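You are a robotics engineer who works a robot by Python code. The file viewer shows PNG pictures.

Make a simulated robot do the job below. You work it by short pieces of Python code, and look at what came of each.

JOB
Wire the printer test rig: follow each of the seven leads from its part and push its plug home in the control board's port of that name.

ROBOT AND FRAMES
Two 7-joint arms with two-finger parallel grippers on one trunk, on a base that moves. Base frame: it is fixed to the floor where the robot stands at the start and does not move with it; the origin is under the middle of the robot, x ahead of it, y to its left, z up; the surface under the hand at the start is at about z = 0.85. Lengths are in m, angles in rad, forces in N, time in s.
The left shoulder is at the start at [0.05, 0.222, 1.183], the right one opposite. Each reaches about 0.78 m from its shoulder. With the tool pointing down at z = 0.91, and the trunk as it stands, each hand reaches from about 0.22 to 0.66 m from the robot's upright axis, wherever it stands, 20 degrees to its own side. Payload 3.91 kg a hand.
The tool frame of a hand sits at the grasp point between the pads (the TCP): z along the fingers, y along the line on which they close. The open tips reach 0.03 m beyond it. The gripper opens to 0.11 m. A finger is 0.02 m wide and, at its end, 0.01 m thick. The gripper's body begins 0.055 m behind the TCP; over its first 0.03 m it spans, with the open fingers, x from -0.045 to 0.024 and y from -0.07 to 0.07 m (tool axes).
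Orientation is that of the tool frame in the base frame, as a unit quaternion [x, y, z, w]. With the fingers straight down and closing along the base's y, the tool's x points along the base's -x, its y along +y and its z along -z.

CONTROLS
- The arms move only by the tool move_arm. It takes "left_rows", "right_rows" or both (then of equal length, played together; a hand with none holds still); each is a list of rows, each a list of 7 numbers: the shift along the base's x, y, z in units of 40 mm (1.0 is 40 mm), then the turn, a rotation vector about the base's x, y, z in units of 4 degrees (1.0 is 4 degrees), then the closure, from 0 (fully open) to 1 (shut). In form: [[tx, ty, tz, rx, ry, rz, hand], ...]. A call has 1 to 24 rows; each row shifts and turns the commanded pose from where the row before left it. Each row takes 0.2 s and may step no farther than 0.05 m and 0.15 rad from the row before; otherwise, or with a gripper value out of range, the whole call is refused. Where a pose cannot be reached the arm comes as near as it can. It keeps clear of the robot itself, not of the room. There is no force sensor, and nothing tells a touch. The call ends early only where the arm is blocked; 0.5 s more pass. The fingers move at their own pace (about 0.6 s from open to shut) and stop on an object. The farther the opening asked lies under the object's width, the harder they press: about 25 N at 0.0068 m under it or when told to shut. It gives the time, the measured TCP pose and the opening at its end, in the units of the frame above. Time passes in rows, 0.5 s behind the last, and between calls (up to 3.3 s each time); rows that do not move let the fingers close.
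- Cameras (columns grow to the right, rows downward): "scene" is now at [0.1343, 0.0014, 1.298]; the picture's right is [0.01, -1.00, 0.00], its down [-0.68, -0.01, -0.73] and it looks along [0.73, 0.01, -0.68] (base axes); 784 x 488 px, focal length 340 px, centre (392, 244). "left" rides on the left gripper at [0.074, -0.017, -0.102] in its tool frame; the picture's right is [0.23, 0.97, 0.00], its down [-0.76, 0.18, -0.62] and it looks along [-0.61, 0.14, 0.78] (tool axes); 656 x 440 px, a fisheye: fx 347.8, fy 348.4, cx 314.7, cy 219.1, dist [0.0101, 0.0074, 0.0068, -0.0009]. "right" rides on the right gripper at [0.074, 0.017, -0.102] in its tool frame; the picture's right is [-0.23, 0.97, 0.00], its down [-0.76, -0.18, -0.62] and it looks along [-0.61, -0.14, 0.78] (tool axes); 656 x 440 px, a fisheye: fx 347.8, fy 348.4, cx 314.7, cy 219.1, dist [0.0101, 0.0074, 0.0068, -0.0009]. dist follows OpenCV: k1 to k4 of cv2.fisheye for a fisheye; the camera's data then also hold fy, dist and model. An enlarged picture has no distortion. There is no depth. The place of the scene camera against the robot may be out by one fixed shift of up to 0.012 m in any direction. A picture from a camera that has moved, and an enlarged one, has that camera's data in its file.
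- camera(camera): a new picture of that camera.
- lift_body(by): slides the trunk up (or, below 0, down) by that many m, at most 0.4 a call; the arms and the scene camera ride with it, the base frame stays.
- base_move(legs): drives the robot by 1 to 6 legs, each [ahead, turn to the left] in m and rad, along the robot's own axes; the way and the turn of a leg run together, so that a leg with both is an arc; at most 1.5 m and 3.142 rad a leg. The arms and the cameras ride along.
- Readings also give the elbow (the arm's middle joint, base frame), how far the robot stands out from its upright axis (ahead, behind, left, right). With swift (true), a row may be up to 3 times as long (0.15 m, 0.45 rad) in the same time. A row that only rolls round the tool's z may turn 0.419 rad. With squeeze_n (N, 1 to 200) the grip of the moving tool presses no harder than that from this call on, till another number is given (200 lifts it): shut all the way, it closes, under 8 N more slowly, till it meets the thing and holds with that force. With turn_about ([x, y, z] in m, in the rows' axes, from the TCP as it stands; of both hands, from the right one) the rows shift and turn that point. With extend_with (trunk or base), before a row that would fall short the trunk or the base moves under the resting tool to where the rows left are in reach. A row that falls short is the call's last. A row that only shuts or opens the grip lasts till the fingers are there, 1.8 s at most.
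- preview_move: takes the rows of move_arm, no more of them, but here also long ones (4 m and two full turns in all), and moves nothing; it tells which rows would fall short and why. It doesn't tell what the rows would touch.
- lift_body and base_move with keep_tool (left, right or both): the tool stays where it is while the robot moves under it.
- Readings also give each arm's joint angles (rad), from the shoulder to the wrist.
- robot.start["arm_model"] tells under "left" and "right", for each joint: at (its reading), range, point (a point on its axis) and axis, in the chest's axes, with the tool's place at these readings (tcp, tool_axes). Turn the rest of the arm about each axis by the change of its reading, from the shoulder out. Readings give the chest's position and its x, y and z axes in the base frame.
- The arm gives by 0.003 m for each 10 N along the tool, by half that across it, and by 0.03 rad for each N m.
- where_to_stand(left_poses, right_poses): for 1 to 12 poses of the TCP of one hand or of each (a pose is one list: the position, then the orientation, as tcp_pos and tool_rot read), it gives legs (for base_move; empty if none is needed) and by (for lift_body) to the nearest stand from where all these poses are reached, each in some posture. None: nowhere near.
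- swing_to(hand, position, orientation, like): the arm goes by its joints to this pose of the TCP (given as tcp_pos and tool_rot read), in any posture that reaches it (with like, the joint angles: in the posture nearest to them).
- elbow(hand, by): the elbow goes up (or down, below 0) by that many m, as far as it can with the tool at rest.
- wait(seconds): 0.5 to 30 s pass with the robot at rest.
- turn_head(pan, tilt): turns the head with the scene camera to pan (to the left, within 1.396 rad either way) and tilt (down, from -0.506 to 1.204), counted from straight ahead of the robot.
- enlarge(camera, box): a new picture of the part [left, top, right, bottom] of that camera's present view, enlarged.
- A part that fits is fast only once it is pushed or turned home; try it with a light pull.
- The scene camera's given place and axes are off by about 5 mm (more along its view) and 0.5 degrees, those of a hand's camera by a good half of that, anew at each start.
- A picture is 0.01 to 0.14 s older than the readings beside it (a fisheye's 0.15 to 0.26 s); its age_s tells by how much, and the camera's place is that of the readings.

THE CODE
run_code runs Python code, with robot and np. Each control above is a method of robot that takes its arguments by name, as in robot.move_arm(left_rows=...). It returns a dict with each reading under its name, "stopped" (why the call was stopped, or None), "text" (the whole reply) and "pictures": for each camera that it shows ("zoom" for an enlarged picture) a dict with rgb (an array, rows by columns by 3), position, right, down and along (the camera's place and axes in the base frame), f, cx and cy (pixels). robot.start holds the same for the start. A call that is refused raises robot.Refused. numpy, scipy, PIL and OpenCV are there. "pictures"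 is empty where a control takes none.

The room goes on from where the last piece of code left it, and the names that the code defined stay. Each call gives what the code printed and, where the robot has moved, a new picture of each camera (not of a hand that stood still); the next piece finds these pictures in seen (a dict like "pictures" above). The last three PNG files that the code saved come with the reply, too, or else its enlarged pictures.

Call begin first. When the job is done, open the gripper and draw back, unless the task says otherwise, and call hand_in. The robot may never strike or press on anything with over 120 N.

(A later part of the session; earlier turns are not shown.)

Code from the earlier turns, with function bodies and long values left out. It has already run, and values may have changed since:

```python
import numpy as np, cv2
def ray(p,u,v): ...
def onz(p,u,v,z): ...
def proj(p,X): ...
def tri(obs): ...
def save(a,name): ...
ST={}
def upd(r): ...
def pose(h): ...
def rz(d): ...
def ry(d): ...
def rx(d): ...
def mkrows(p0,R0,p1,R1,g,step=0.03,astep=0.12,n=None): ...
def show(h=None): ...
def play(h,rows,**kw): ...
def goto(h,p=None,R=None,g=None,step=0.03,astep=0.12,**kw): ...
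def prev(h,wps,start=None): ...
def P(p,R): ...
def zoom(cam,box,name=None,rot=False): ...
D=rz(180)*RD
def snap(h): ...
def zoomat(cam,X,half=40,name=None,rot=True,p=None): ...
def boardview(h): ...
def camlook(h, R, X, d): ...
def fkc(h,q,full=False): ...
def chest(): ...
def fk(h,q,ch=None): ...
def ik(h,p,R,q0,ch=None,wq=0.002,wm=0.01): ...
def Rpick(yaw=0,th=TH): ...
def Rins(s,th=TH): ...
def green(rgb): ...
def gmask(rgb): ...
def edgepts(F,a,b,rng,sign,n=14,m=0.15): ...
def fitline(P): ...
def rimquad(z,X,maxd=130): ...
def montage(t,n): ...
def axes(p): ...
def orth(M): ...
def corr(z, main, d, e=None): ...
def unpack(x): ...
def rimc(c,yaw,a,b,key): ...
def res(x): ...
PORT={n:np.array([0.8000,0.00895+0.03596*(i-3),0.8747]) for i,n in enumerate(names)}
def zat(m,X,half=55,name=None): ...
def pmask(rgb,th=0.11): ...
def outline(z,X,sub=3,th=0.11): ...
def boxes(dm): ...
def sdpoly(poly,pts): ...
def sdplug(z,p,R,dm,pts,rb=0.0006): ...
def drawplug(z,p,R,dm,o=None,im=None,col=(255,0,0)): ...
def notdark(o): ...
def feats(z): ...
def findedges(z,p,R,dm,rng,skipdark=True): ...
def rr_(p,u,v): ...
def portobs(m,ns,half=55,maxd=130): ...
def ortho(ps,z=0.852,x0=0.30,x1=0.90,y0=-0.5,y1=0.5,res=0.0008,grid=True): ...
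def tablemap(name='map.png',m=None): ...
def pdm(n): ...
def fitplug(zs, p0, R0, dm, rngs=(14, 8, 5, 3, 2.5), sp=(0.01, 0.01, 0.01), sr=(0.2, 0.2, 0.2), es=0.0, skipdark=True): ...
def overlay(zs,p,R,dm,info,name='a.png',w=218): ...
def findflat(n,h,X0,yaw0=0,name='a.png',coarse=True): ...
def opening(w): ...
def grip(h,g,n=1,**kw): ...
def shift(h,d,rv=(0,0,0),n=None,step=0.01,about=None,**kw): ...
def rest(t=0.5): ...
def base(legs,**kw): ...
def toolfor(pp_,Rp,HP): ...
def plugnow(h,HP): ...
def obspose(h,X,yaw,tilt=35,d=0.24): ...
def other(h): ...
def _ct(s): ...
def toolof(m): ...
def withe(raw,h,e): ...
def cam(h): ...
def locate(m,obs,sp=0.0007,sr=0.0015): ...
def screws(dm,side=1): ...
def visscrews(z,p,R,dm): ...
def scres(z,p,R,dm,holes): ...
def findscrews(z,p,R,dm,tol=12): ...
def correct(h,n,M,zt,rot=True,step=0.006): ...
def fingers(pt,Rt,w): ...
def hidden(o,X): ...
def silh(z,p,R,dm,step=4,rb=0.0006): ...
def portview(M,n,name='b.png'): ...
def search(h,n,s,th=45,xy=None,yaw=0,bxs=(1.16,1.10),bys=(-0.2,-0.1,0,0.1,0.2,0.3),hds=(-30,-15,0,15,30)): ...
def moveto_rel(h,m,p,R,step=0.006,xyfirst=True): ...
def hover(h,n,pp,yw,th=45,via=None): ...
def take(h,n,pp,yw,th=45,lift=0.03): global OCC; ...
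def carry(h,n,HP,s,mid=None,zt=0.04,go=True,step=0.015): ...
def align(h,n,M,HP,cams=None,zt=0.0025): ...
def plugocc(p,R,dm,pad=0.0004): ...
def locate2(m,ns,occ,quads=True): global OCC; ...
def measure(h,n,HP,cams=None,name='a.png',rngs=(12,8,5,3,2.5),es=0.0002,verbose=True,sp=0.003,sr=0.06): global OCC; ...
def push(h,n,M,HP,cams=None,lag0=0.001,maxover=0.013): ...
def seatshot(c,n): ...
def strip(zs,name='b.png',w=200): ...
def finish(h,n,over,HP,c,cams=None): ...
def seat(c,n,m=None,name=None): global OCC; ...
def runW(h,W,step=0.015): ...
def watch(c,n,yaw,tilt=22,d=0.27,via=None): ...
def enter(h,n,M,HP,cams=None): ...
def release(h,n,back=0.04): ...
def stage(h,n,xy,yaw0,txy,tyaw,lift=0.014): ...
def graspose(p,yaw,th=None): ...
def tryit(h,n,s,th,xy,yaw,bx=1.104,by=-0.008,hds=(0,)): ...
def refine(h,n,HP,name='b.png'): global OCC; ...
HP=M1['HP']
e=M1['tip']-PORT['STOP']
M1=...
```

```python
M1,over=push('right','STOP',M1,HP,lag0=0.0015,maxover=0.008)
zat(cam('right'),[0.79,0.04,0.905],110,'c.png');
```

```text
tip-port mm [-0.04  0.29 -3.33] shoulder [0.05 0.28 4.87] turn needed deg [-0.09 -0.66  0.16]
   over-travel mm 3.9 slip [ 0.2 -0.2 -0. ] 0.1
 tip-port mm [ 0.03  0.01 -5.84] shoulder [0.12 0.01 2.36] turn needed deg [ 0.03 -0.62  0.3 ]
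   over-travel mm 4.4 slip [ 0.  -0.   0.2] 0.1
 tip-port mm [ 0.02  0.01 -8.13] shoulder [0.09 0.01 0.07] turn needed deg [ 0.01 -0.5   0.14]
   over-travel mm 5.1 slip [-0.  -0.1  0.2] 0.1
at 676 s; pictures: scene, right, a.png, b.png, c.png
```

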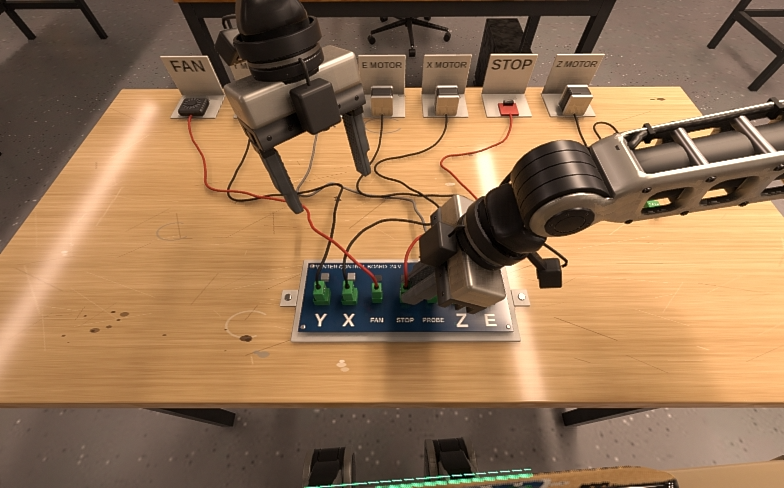

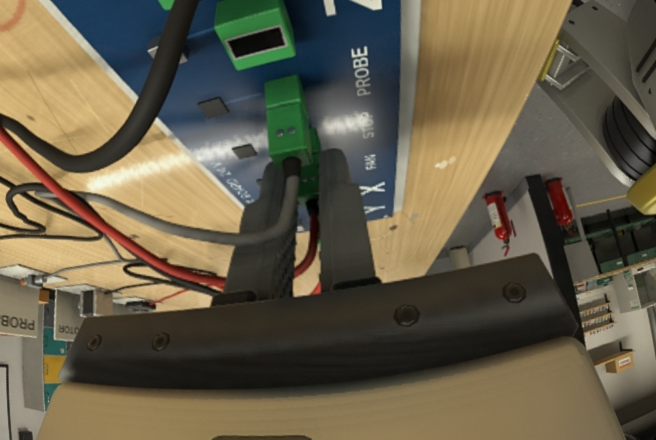

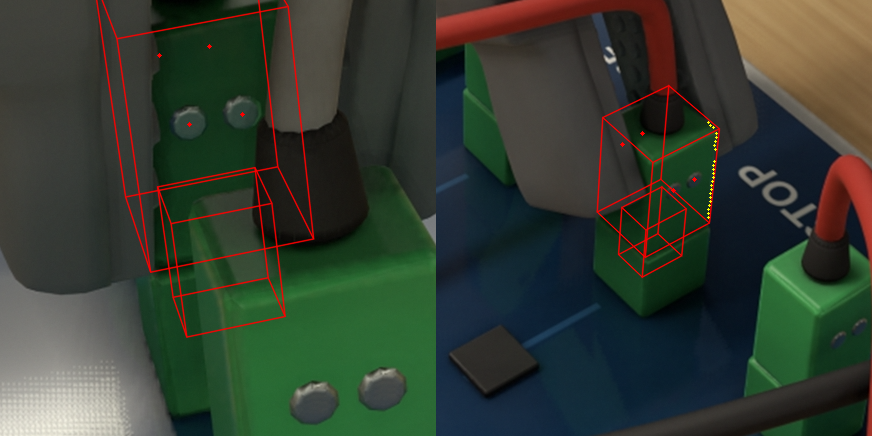

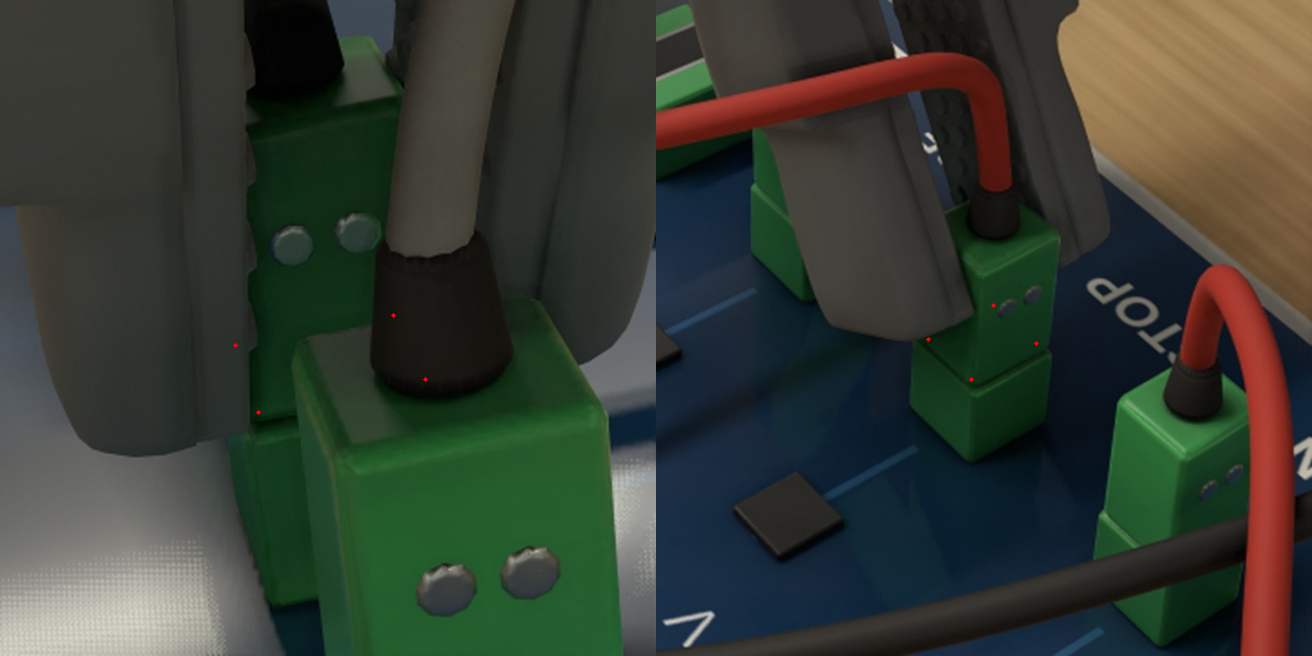

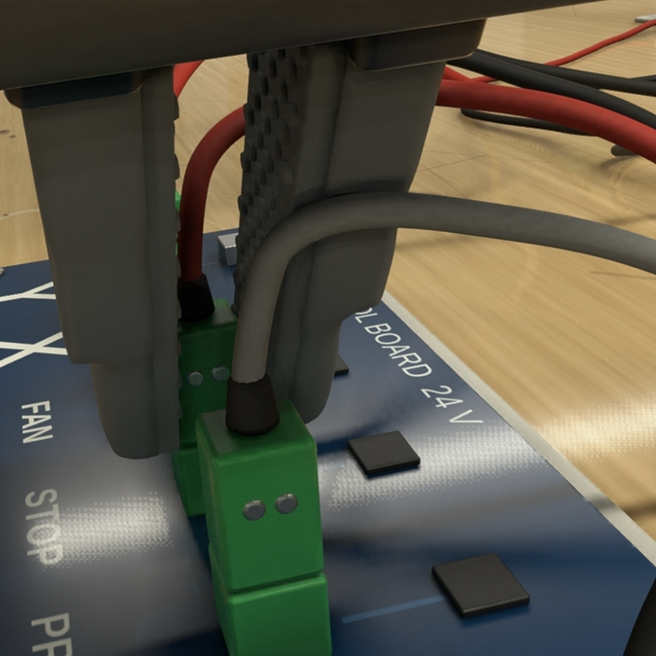

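```python
finish('right','STOP',over-0.0008,HP,'left')
release('right','STOP')
m=seat('left','STOP',name='a.png'); seat('left','FAN',m); seat('left','PROBE',m)
goto('right',[0.80,0.15,1.06],step=0.02); goto('right',[0.78,0.36,1.08],D)
goto('left',[0.78,-0.30,1.08],rz(-70)*D); rest()
tablemap();
```

```text
tip-port mm [ 0.06  0.03 -8.3 ] shoulder [ 0.13  0.05 -0.1 ] turn needed deg [ 0.16 -0.53  0.13]
 tip-port mm [ 0.06  0.1  -8.24] shoulder [ 0.09  0.02 -0.04] turn needed deg [-0.54 -0.21  0.19]
STOP seat mm [ 0.01 -0.01 -0.02] {'n': [57], 'ns': [2], 'med': 0.67, 'inl': 35}
FAN seat mm [ 0.01 -0.01 -0.16] {'n': [37], 'ns': [2], 'med': 0.66, 'inl': 29}
PROBE seat mm [-0.    0.   -0.06] {'n': [29], 'ns': [1], 'med': 1.06, 'inl': 13}
at 695 s; pictures: scene, right, left, b.png, a.png, map.png
```

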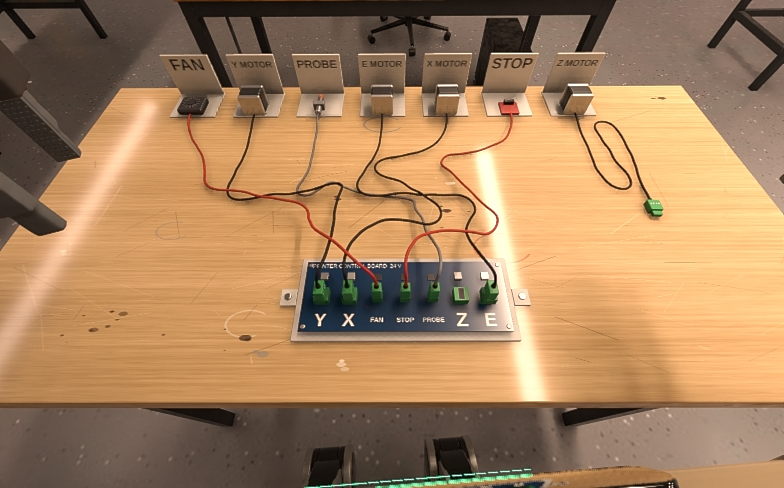

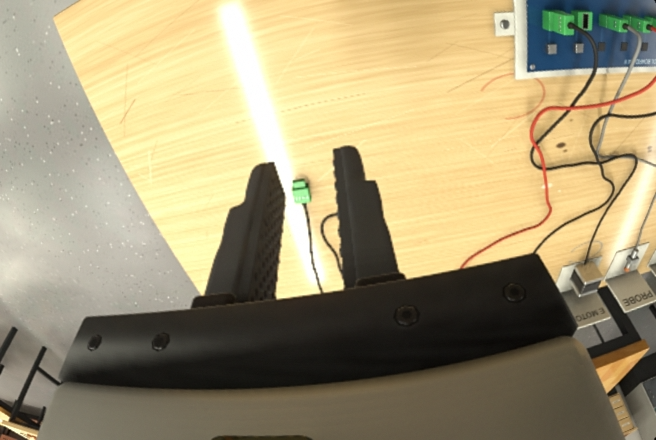

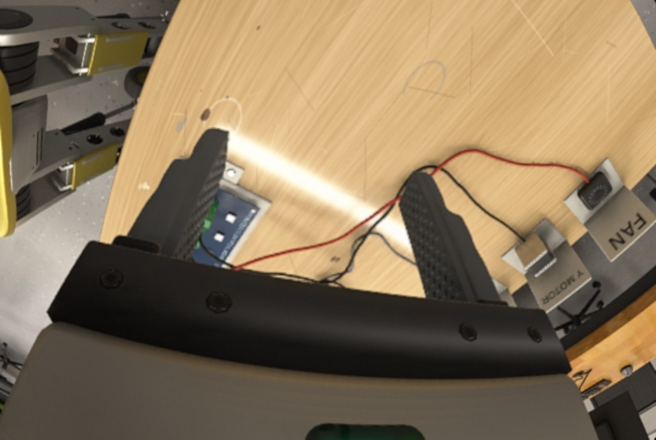

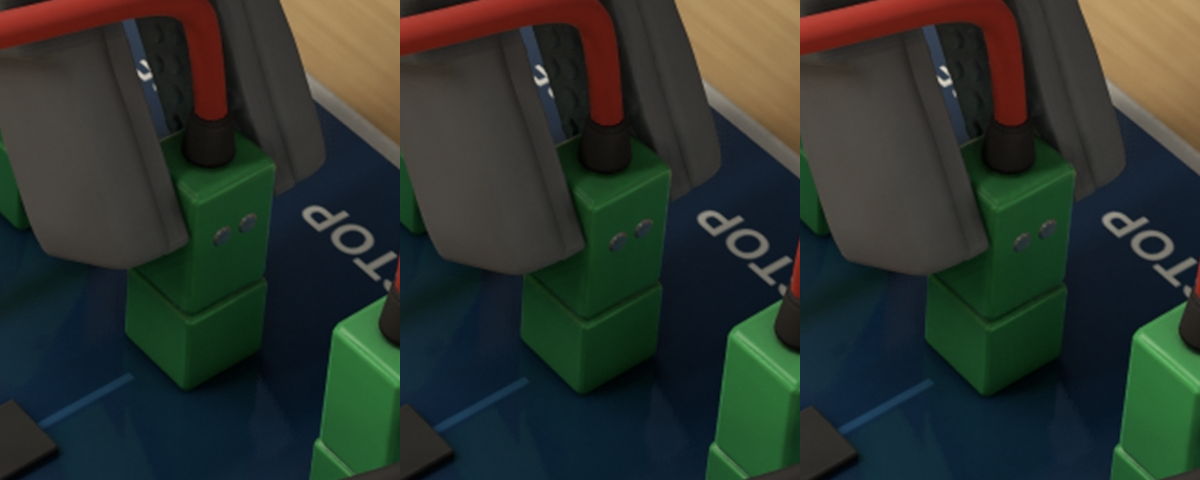

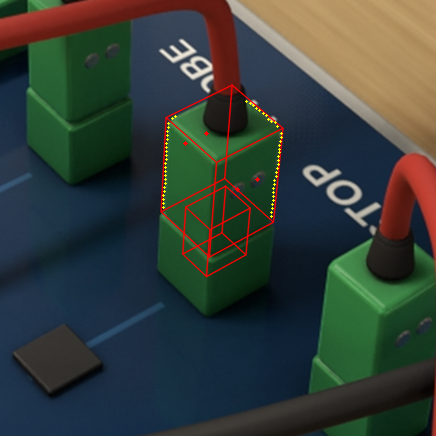

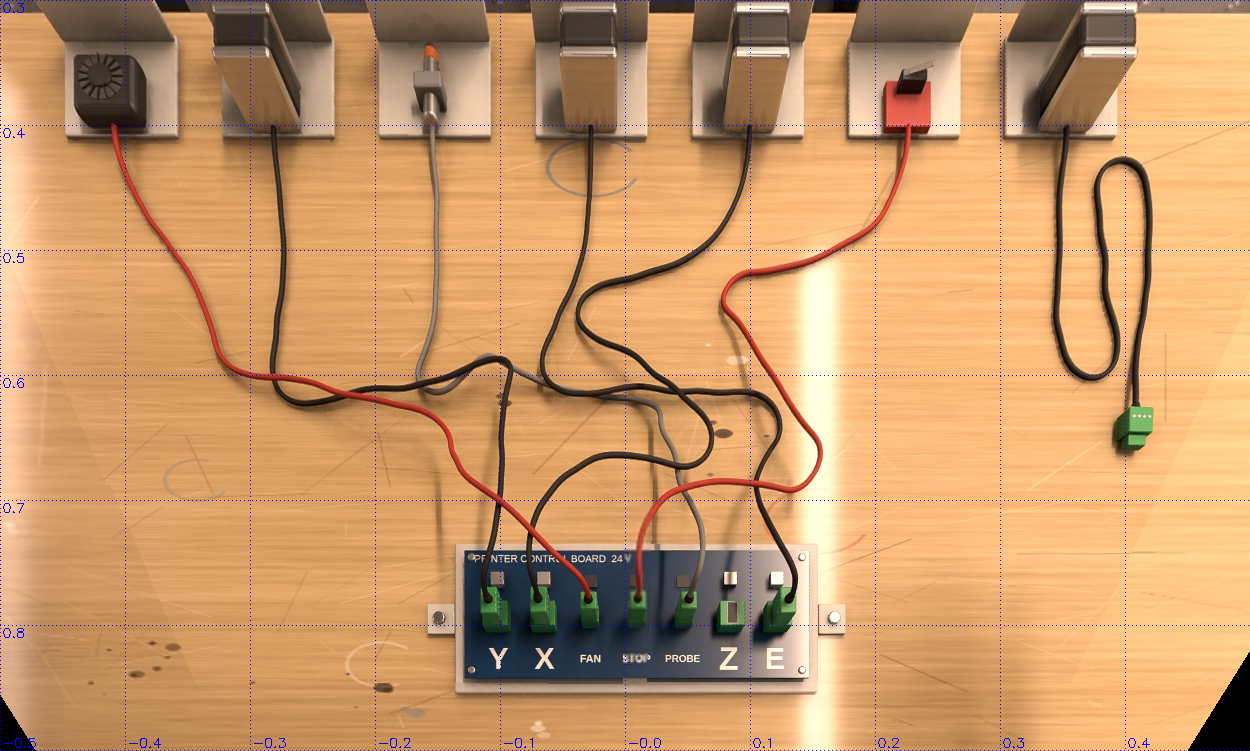

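```python
tryit('right','Z',1,31,(0.745,0.275),-25,bx=1.1016,by=-0.005,hds=(4,))
pp,yw=stage('right','Z',[0.652,0.402],0,[0.748,0.272],-32)
shift('right',[0,0,0.04],step=0.02)
r=upd(robot.elbow(hand='right',by=0.03)); show('right')
res_=hover('right','Z',pp,yw,31,via=([0.725,0.285,1.0],rz(yw)*ry(-25)*D))
```

```text
right Z (0.745, 0.275) -25 hd 4 pick 0.000 0.19 [ 1.4  0.8 -2.2  1.   2.5 -1.8  0.5] ins 0.000 0.16 [ 1.2  1.1 -1.7  2.4  1.3 -0.9 -0.3]
every row is in reach
Z plug [0.6525 0.4039 0.8549] yaw,pitch,roll [-2.1586 -0.0539 -0.236 ] {'n': [185], 'ns': [4], 'med': 0.12, 'inl': 166}
width 0.018
Z plug [0.7467 0.2701 0.8549] yaw,pitch,roll [-34.2044  -0.2019  -0.2969] {'n': [165], 'ns': [4], 'med': 0.14, 'inl': 155}
right p [0.7381 0.2772 0.9647] z [-0.0006 -0.0019 -1.    ] y [-0.529  -0.8486  0.0019] w 0.0341 q [ 1.81  1.32 -1.95  2.18  1.53 -1.41  1.48] elb [0.9262, 0.4908, 1.2029]
every row is in reach
Z plug [0.7469 0.271  0.8559] yaw,pitch,roll [-34.38    -0.3298  -0.2285] {'n': [175], 'ns': [4], 'med': 0.2, 'inl': 149}
Z plug [0.7471 0.2707 0.8564] yaw,pitch,roll [-34.2618  -0.475   -0.15  ] {'n': [213], 'ns': [4], 'med': 0.15, 'inl': 176}
right p [0.7178 0.2906 0.8899] z [ 0.7103 -0.4827 -0.5123] y [-0.5624 -0.8269 -0.0007] w 0.0358 q [ 1.37  0.9  -1.98  1.08  2.44 -1.79  0.7 ] elb [0.826, 0.4201, 1.1359]
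at 721 s; pictures: scene, right, b.png, a.png
```

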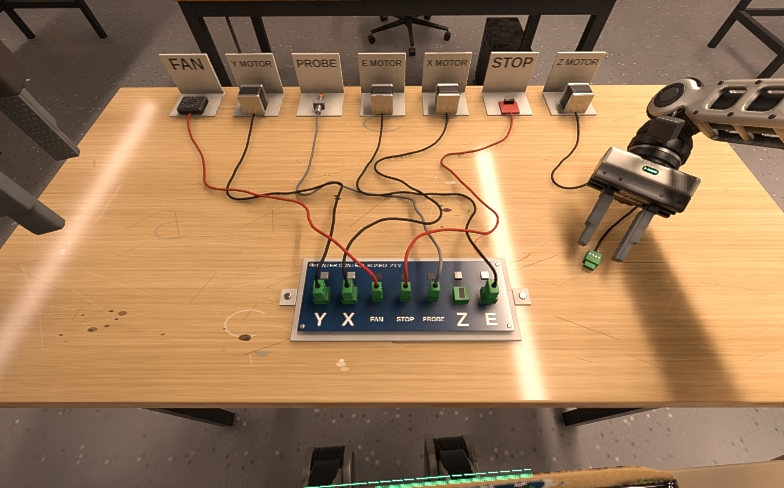

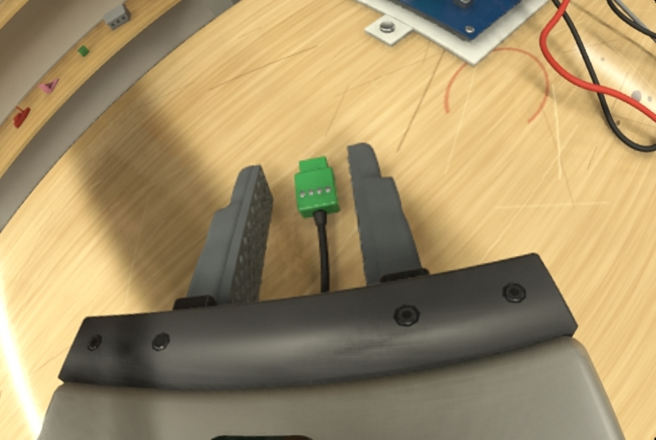

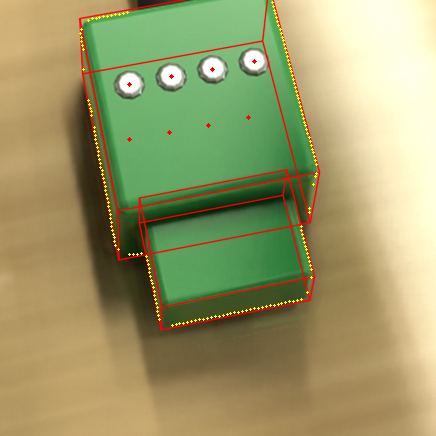

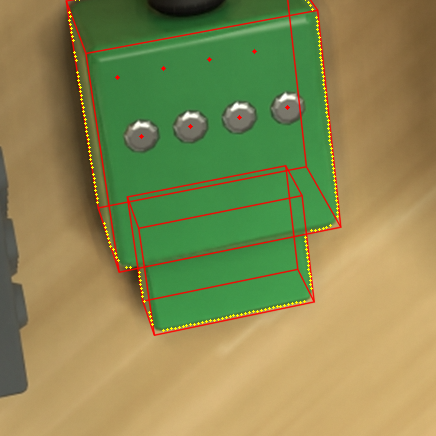

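```python
pp,yw=res_
HP=take('right','Z',pp,yw,31)
e=PORT['Z']
if abs(ST['right_width']-0.018)<0.002 and watch('left','Z',-140,22,0.305,via=([0.72,-0.12,1.06],rz(-110)*ry(15)*D)):
    W=[toolfor([0.75,0.265,0.95],rz(-22)*ry(22),HP),toolfor([0.765,0.19,0.975],rz(25)*ry(52),HP),toolfor([0.79,0.115,0.975],rz(75)*ry(80),HP),toolfor(e+[0,0,0.085],rz(90)*ry(90),HP),toolfor(e+[0,0,0.045],rz(90)*ry(90),HP)]
    r=prev('right',W+[toolfor(e-[0,0,0.008],rz(90)*ry(90),HP)])
    if 'every row' in r['text'] and runW('right',W):
        show(); M1=measure('right','Z',HP,name='b.png')
```

```text
width 0.0178
in hand [ 0.001  -0.      0.0389] vs plan mm [ 0.1602 -0.0325 -1.02  ] [-0.2585  0.6608 -0.0235] {'n': [95], 'ns': [4], 'med': 0.09, 'inl': 91}
every row is in reach
every row is in reach
every row is in reach
left p [ 0.7065 -0.0195  0.9935] z [ 0.2885  0.2404 -0.9268] y [-0.6413  0.7673 -0.0006] w 0.0799 q [ 1.65  0.3  -1.71  1.54  2.02 -1.36 -1.35] elb [0.7832, -0.323, 1.2001]
right p [0.8002 0.1012 0.9526] z [ 0.0017 -0.5238 -0.8518] y [1.     0.0017 0.001 ] w 0.0182 q [ 1.56  1.17 -1.87  2.41  1.5  -0.84 -0.31] elb [0.882, 0.4712, 1.1755]
  right {'Z': 3} de [ 1.1  0.   0.3 -0.5 -0.5  0.7] med 0.07
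  left {'Z': 4} de [-0.1  0.   0.  -0.1 -0.1  0.1] med 0.14
  fit {'n': [55, 85], 'ns': [4, 4], 'med': 0.21, 'inl': 112} E [-0.04 -0.04 -0.07  0.04  0.04  0.07]
  in-hand change mm [ 0.49  0.27 -0.76] deg [-0.14 -0.48  0.27]
 tip-port mm [ 1.61  1.2  36.36] shoulder [ 1.53  1.26 44.56] turn needed deg [ 0.41  0.54 -0.19]
at 742 s; pictures: scene, right, left, a.png, b.png
```

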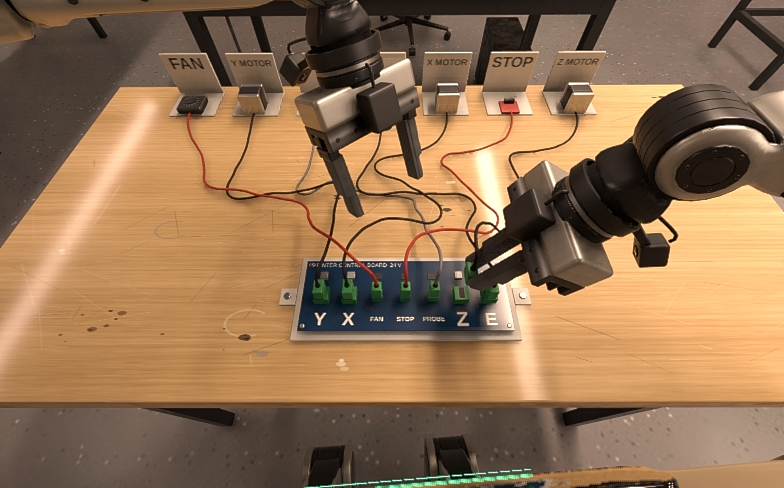

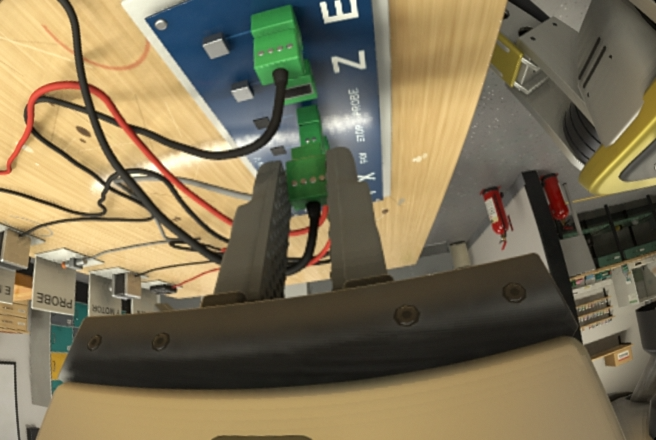

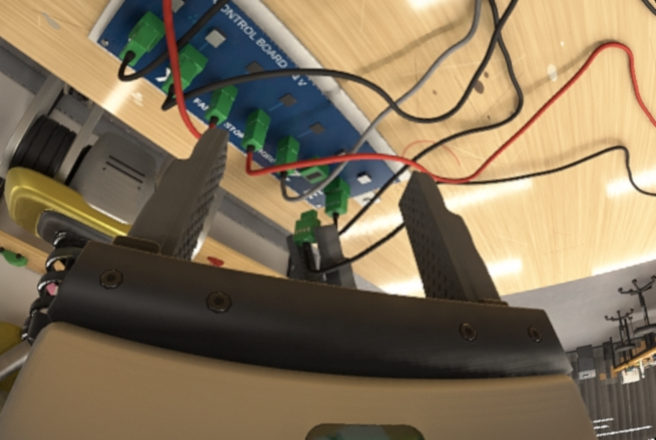

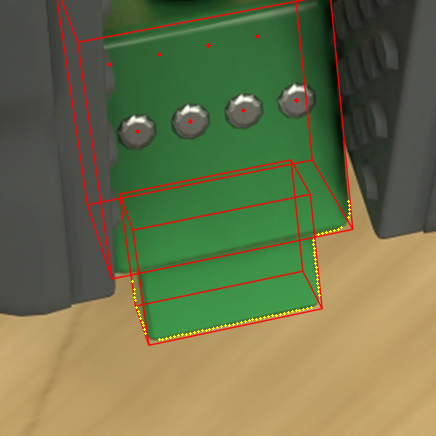

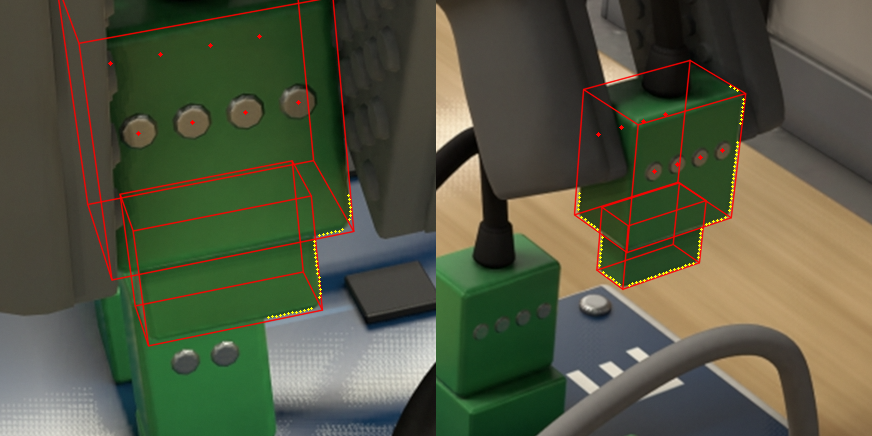

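```python
HP=M1['HP']
correct('right','Z',M1,0.015); M1=measure('right','Z',HP,sp=0.001,sr=0.015); portview(M1,'Z')
zat(cam('right'),[0.79,0.11,0.915],110,'c.png');
```

```text
right {'Z': 3} de [ 0.3  0.2  0.  -0.2 -0.3  0.1] med 0.07
  left {'Z': 3} de [-0.1  0.1 -0.1 -0.1  0.1  0.1] med 0.09
  fit {'n': [49, 55], 'ns': [4, 4], 'med': 0.31, 'inl': 68} E [-0.02 -0.02 -0.03  0.02  0.03  0.03]
  in-hand change mm [ 0.01 -0.07 -0.07] deg [-0.13  0.16  0.34]
 tip-port mm [ 0.13  0.13 15.36] shoulder [ 0.07  0.08 23.56] turn needed deg [-0.31  0.39  0.52]
at 744 s; pictures: scene, right, a.png, b.png, c.png
```

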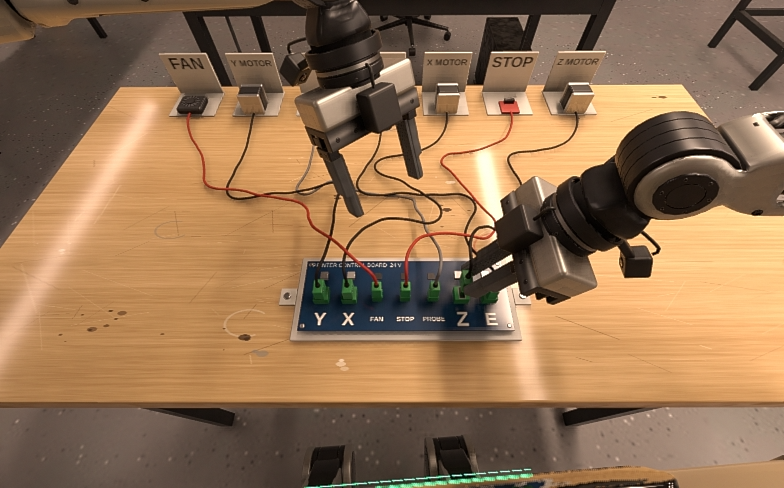

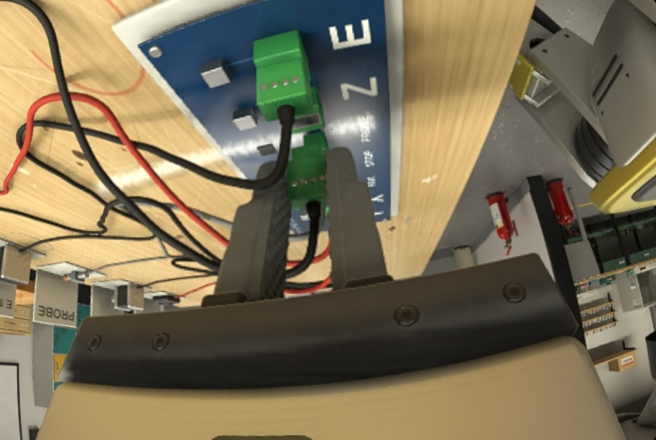

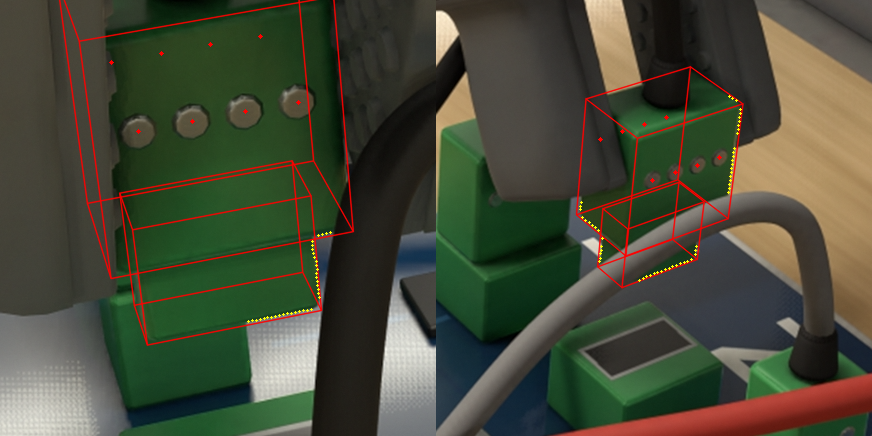

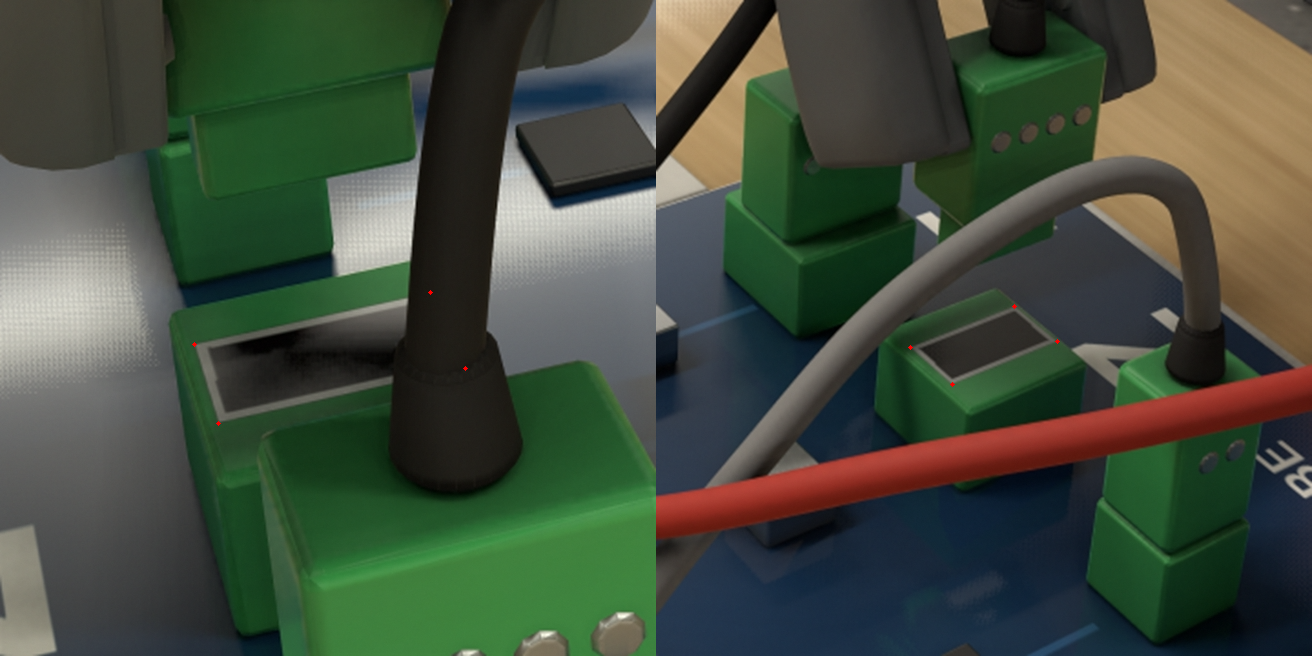

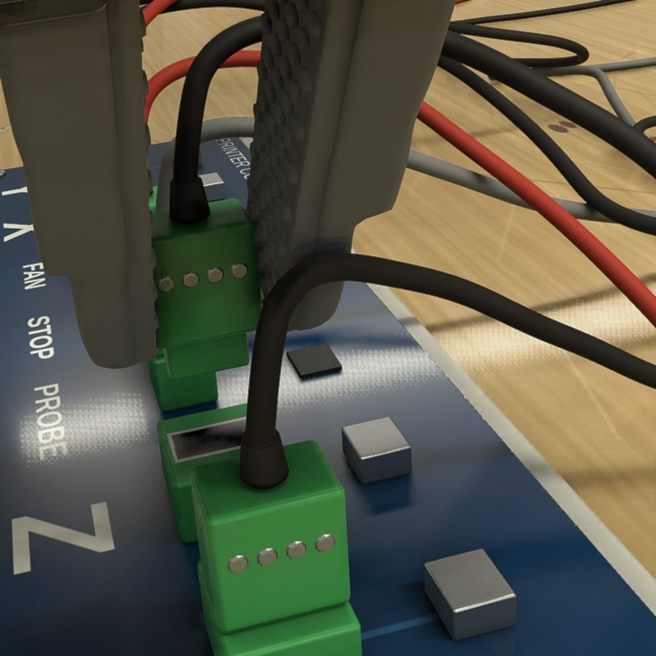

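```python
M1['rv']=M1['rv']*0.6
M1=align('right','Z',M1,HP)
M1=enter('right','Z',M1,HP)
zat(cam('right'),[0.79,0.11,0.905],110,'c.png');
```

```text
right {'Z': 1} de [ 0.3  0.  -0.   0.  -0.1  0.2] med 0.12
  left {'Z': 2} de [-0.1  0.1 -0.   0.   0.1  0.1] med 0.11
  fit {'n': [46, 53], 'ns': [4, 0], 'med': 0.17, 'inl': 91} E [ 0.04 -0.08 -0.04 -0.04  0.08  0.04]
  in-hand change mm [ 0.05  0.03 -0.01] deg [-0.14 -0.73  0.38]
 tip-port mm [-0.07 -0.42  3.97] shoulder [-0.03 -0.28 12.17] turn needed deg [ 0.98 -0.22 -0.14]
 tip-port mm [-0.28  0.63  2.21] shoulder [-0.25  0.79 10.41] turn needed deg [ 1.1  -0.21 -0.47]
 tip-port mm [-0.09 -0.31  2.72] shoulder [-0.06 -0.13 10.92] turn needed deg [ 1.25 -0.23 -0.34]
 tip-port mm [-0.16 -0.25  2.73] shoulder [-0.13 -0.08 10.93] turn needed deg [ 1.2  -0.15 -0.31]
  right {'Z': 1} de [ 0.3  0.  -0.   0.  -0.1  0.2] med 0.08
  left {'Z': 1} de [ 0.  0.  0.  0. -0.  0.] med 0.08
  fit {'n': [20, 29], 'ns': [3, 1], 'med': 0.27, 'inl': 46} E [-0.02  0.02 -0.01  0.02 -0.01  0.01]
  in-hand change mm [ 0.17  0.01 -0.07] deg [ 0.15 -0.24  0.13]
 tip-port mm [-0.7   0.26 -0.84] shoulder [-0.61  0.35  7.36] turn needed deg [ 0.61 -0.61 -0.23]
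at 749 s; pictures: scene, right, a.png, b.png, c.png
```

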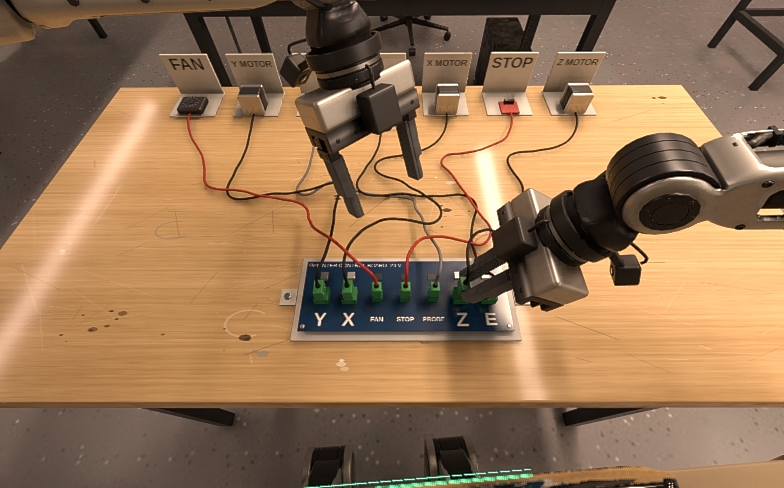

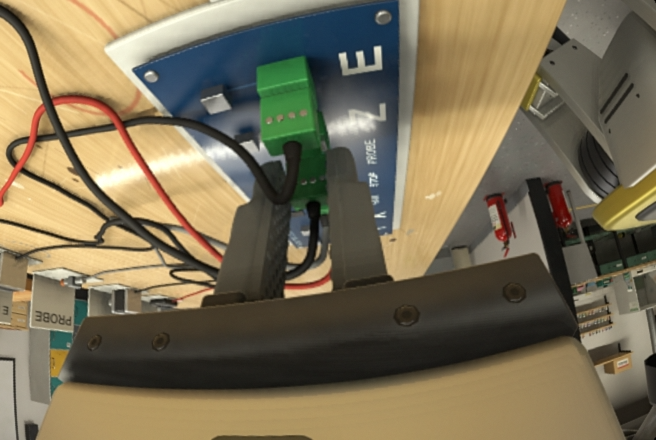

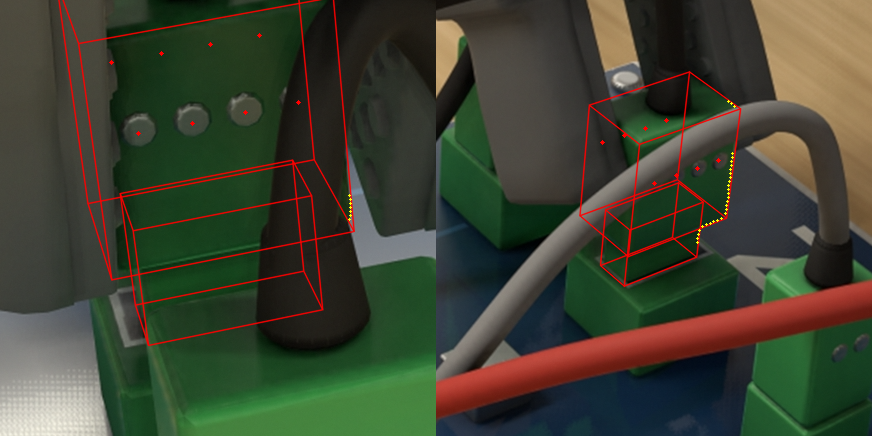

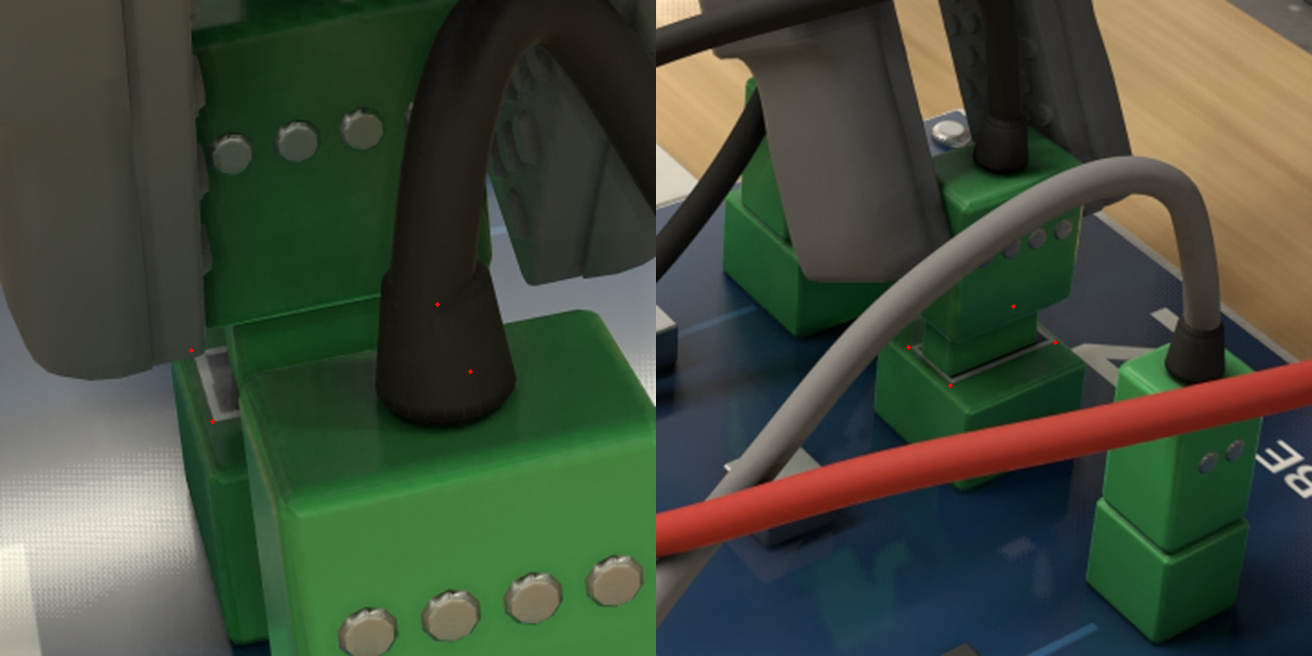

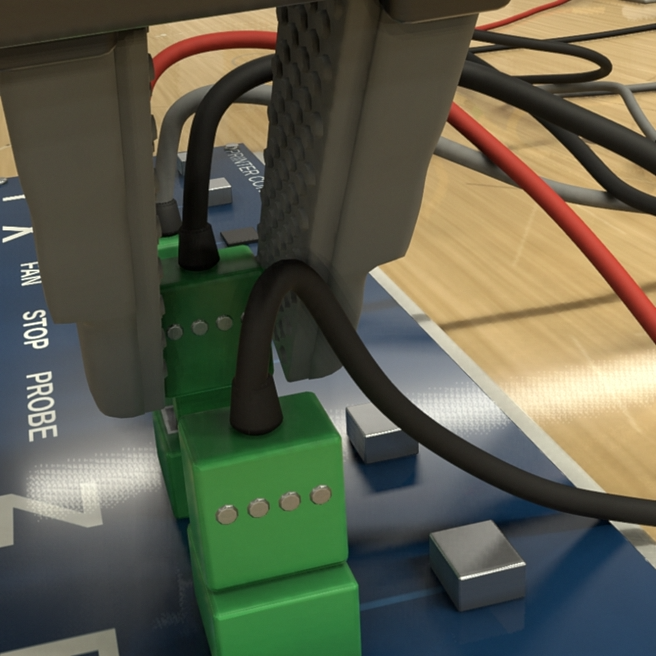

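```python
M1,over=push('right','Z',M1,HP,lag0=0.0015,maxover=0.008)
zat(cam('right'),[0.79,0.11,0.90],110,'c.png');
```

```text
tip-port mm [ 0.21  0.86 -3.94] shoulder [0.32 0.98 4.26] turn needed deg [ 0.86 -0.76 -0.34]
   over-travel mm 3.4 slip [-0.8  1.1 -0.1] 0.4
 tip-port mm [-1.21 -0.02 -6.3 ] shoulder [-1.08  0.02  1.9 ] turn needed deg [ 0.32 -0.88 -0.72]
   over-travel mm 4.0 slip [ 0.   0.1 -0. ] 0.5
 tip-port mm [-0.47  0.48 -9.39] shoulder [-0.35  0.52 -1.19] turn needed deg [ 0.24 -0.87 -0.6 ]
   over-travel mm 4.0 slip [ 0.   0.1 -0.2] 0.5
at 754 s; pictures: scene, right, a.png, b.png, c.png
```

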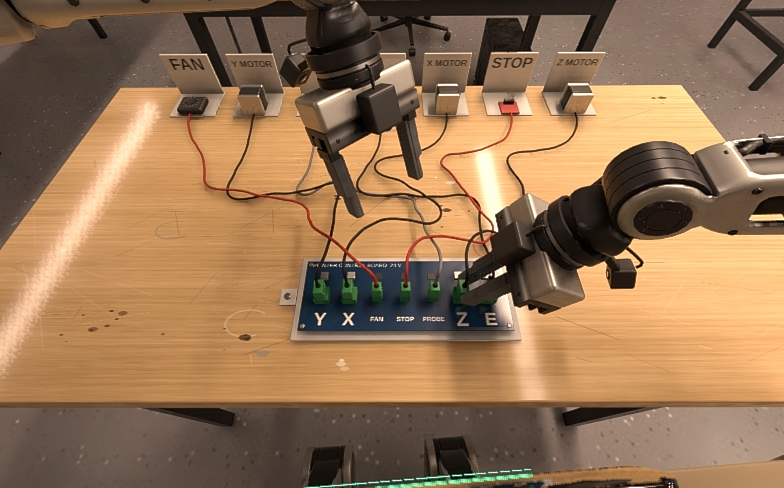

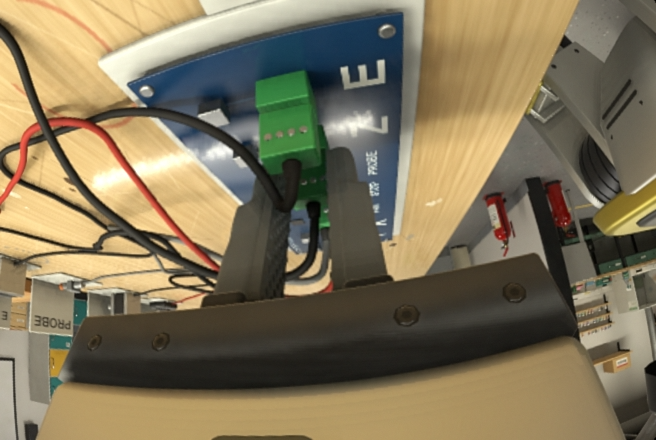

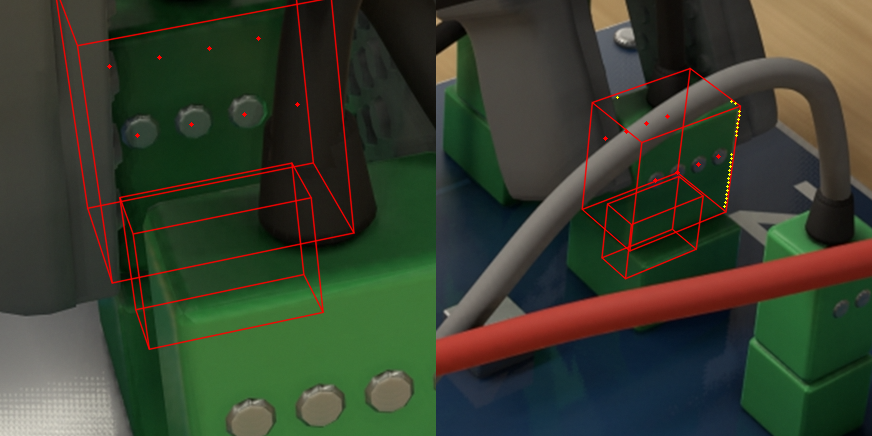

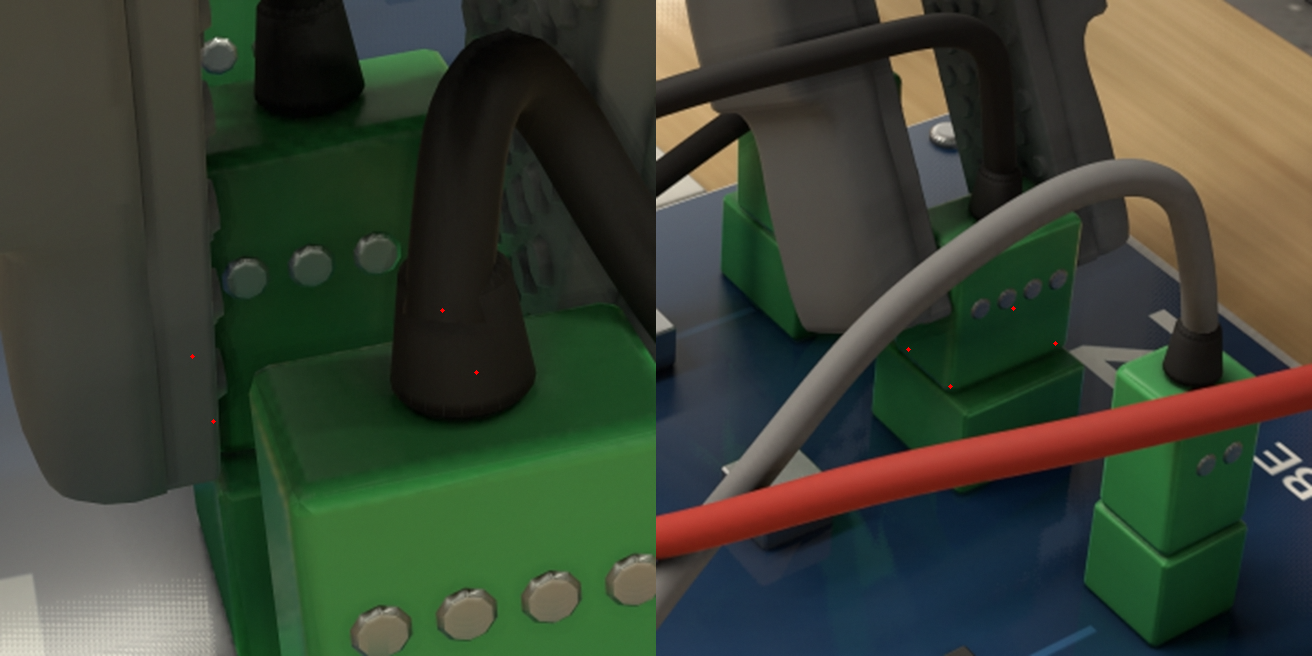

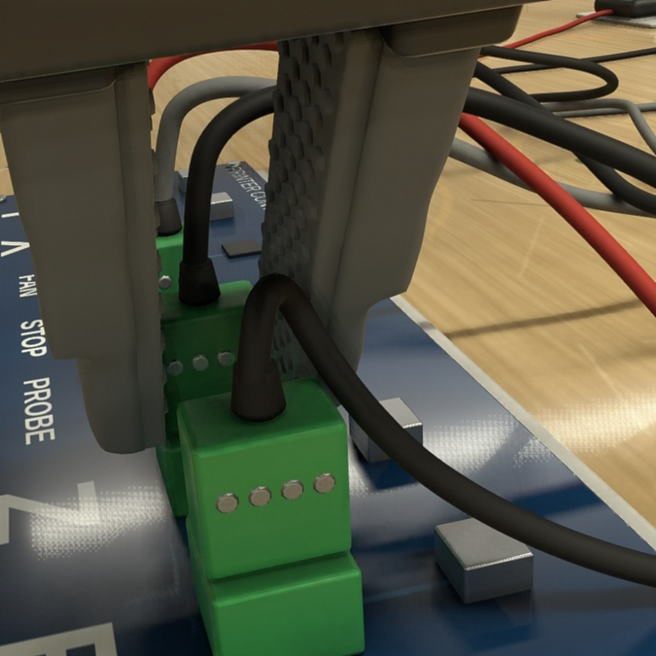

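```python
finish('right','Z',0.0043,HP,'left')
release('right','Z')
goto('right',[0.80,0.22,1.06],step=0.02); goto('right',[0.78,0.36,1.08],D)
goto('left',[0.78,-0.30,1.08],rz(-70)*D); rest()
tablemap();
```

```text
tip-port mm [-0.48 -0.04 -8.88] shoulder [-0.37  0.06 -0.69] turn needed deg [ 0.69 -0.79 -0.48]
 tip-port mm [-0.78  0.3  -8.67] shoulder [-0.68  0.32 -0.47] turn needed deg [ 0.13 -0.71 -0.3 ]
at 773 s; pictures: scene, right, left, a.png, b.png, map.png
```

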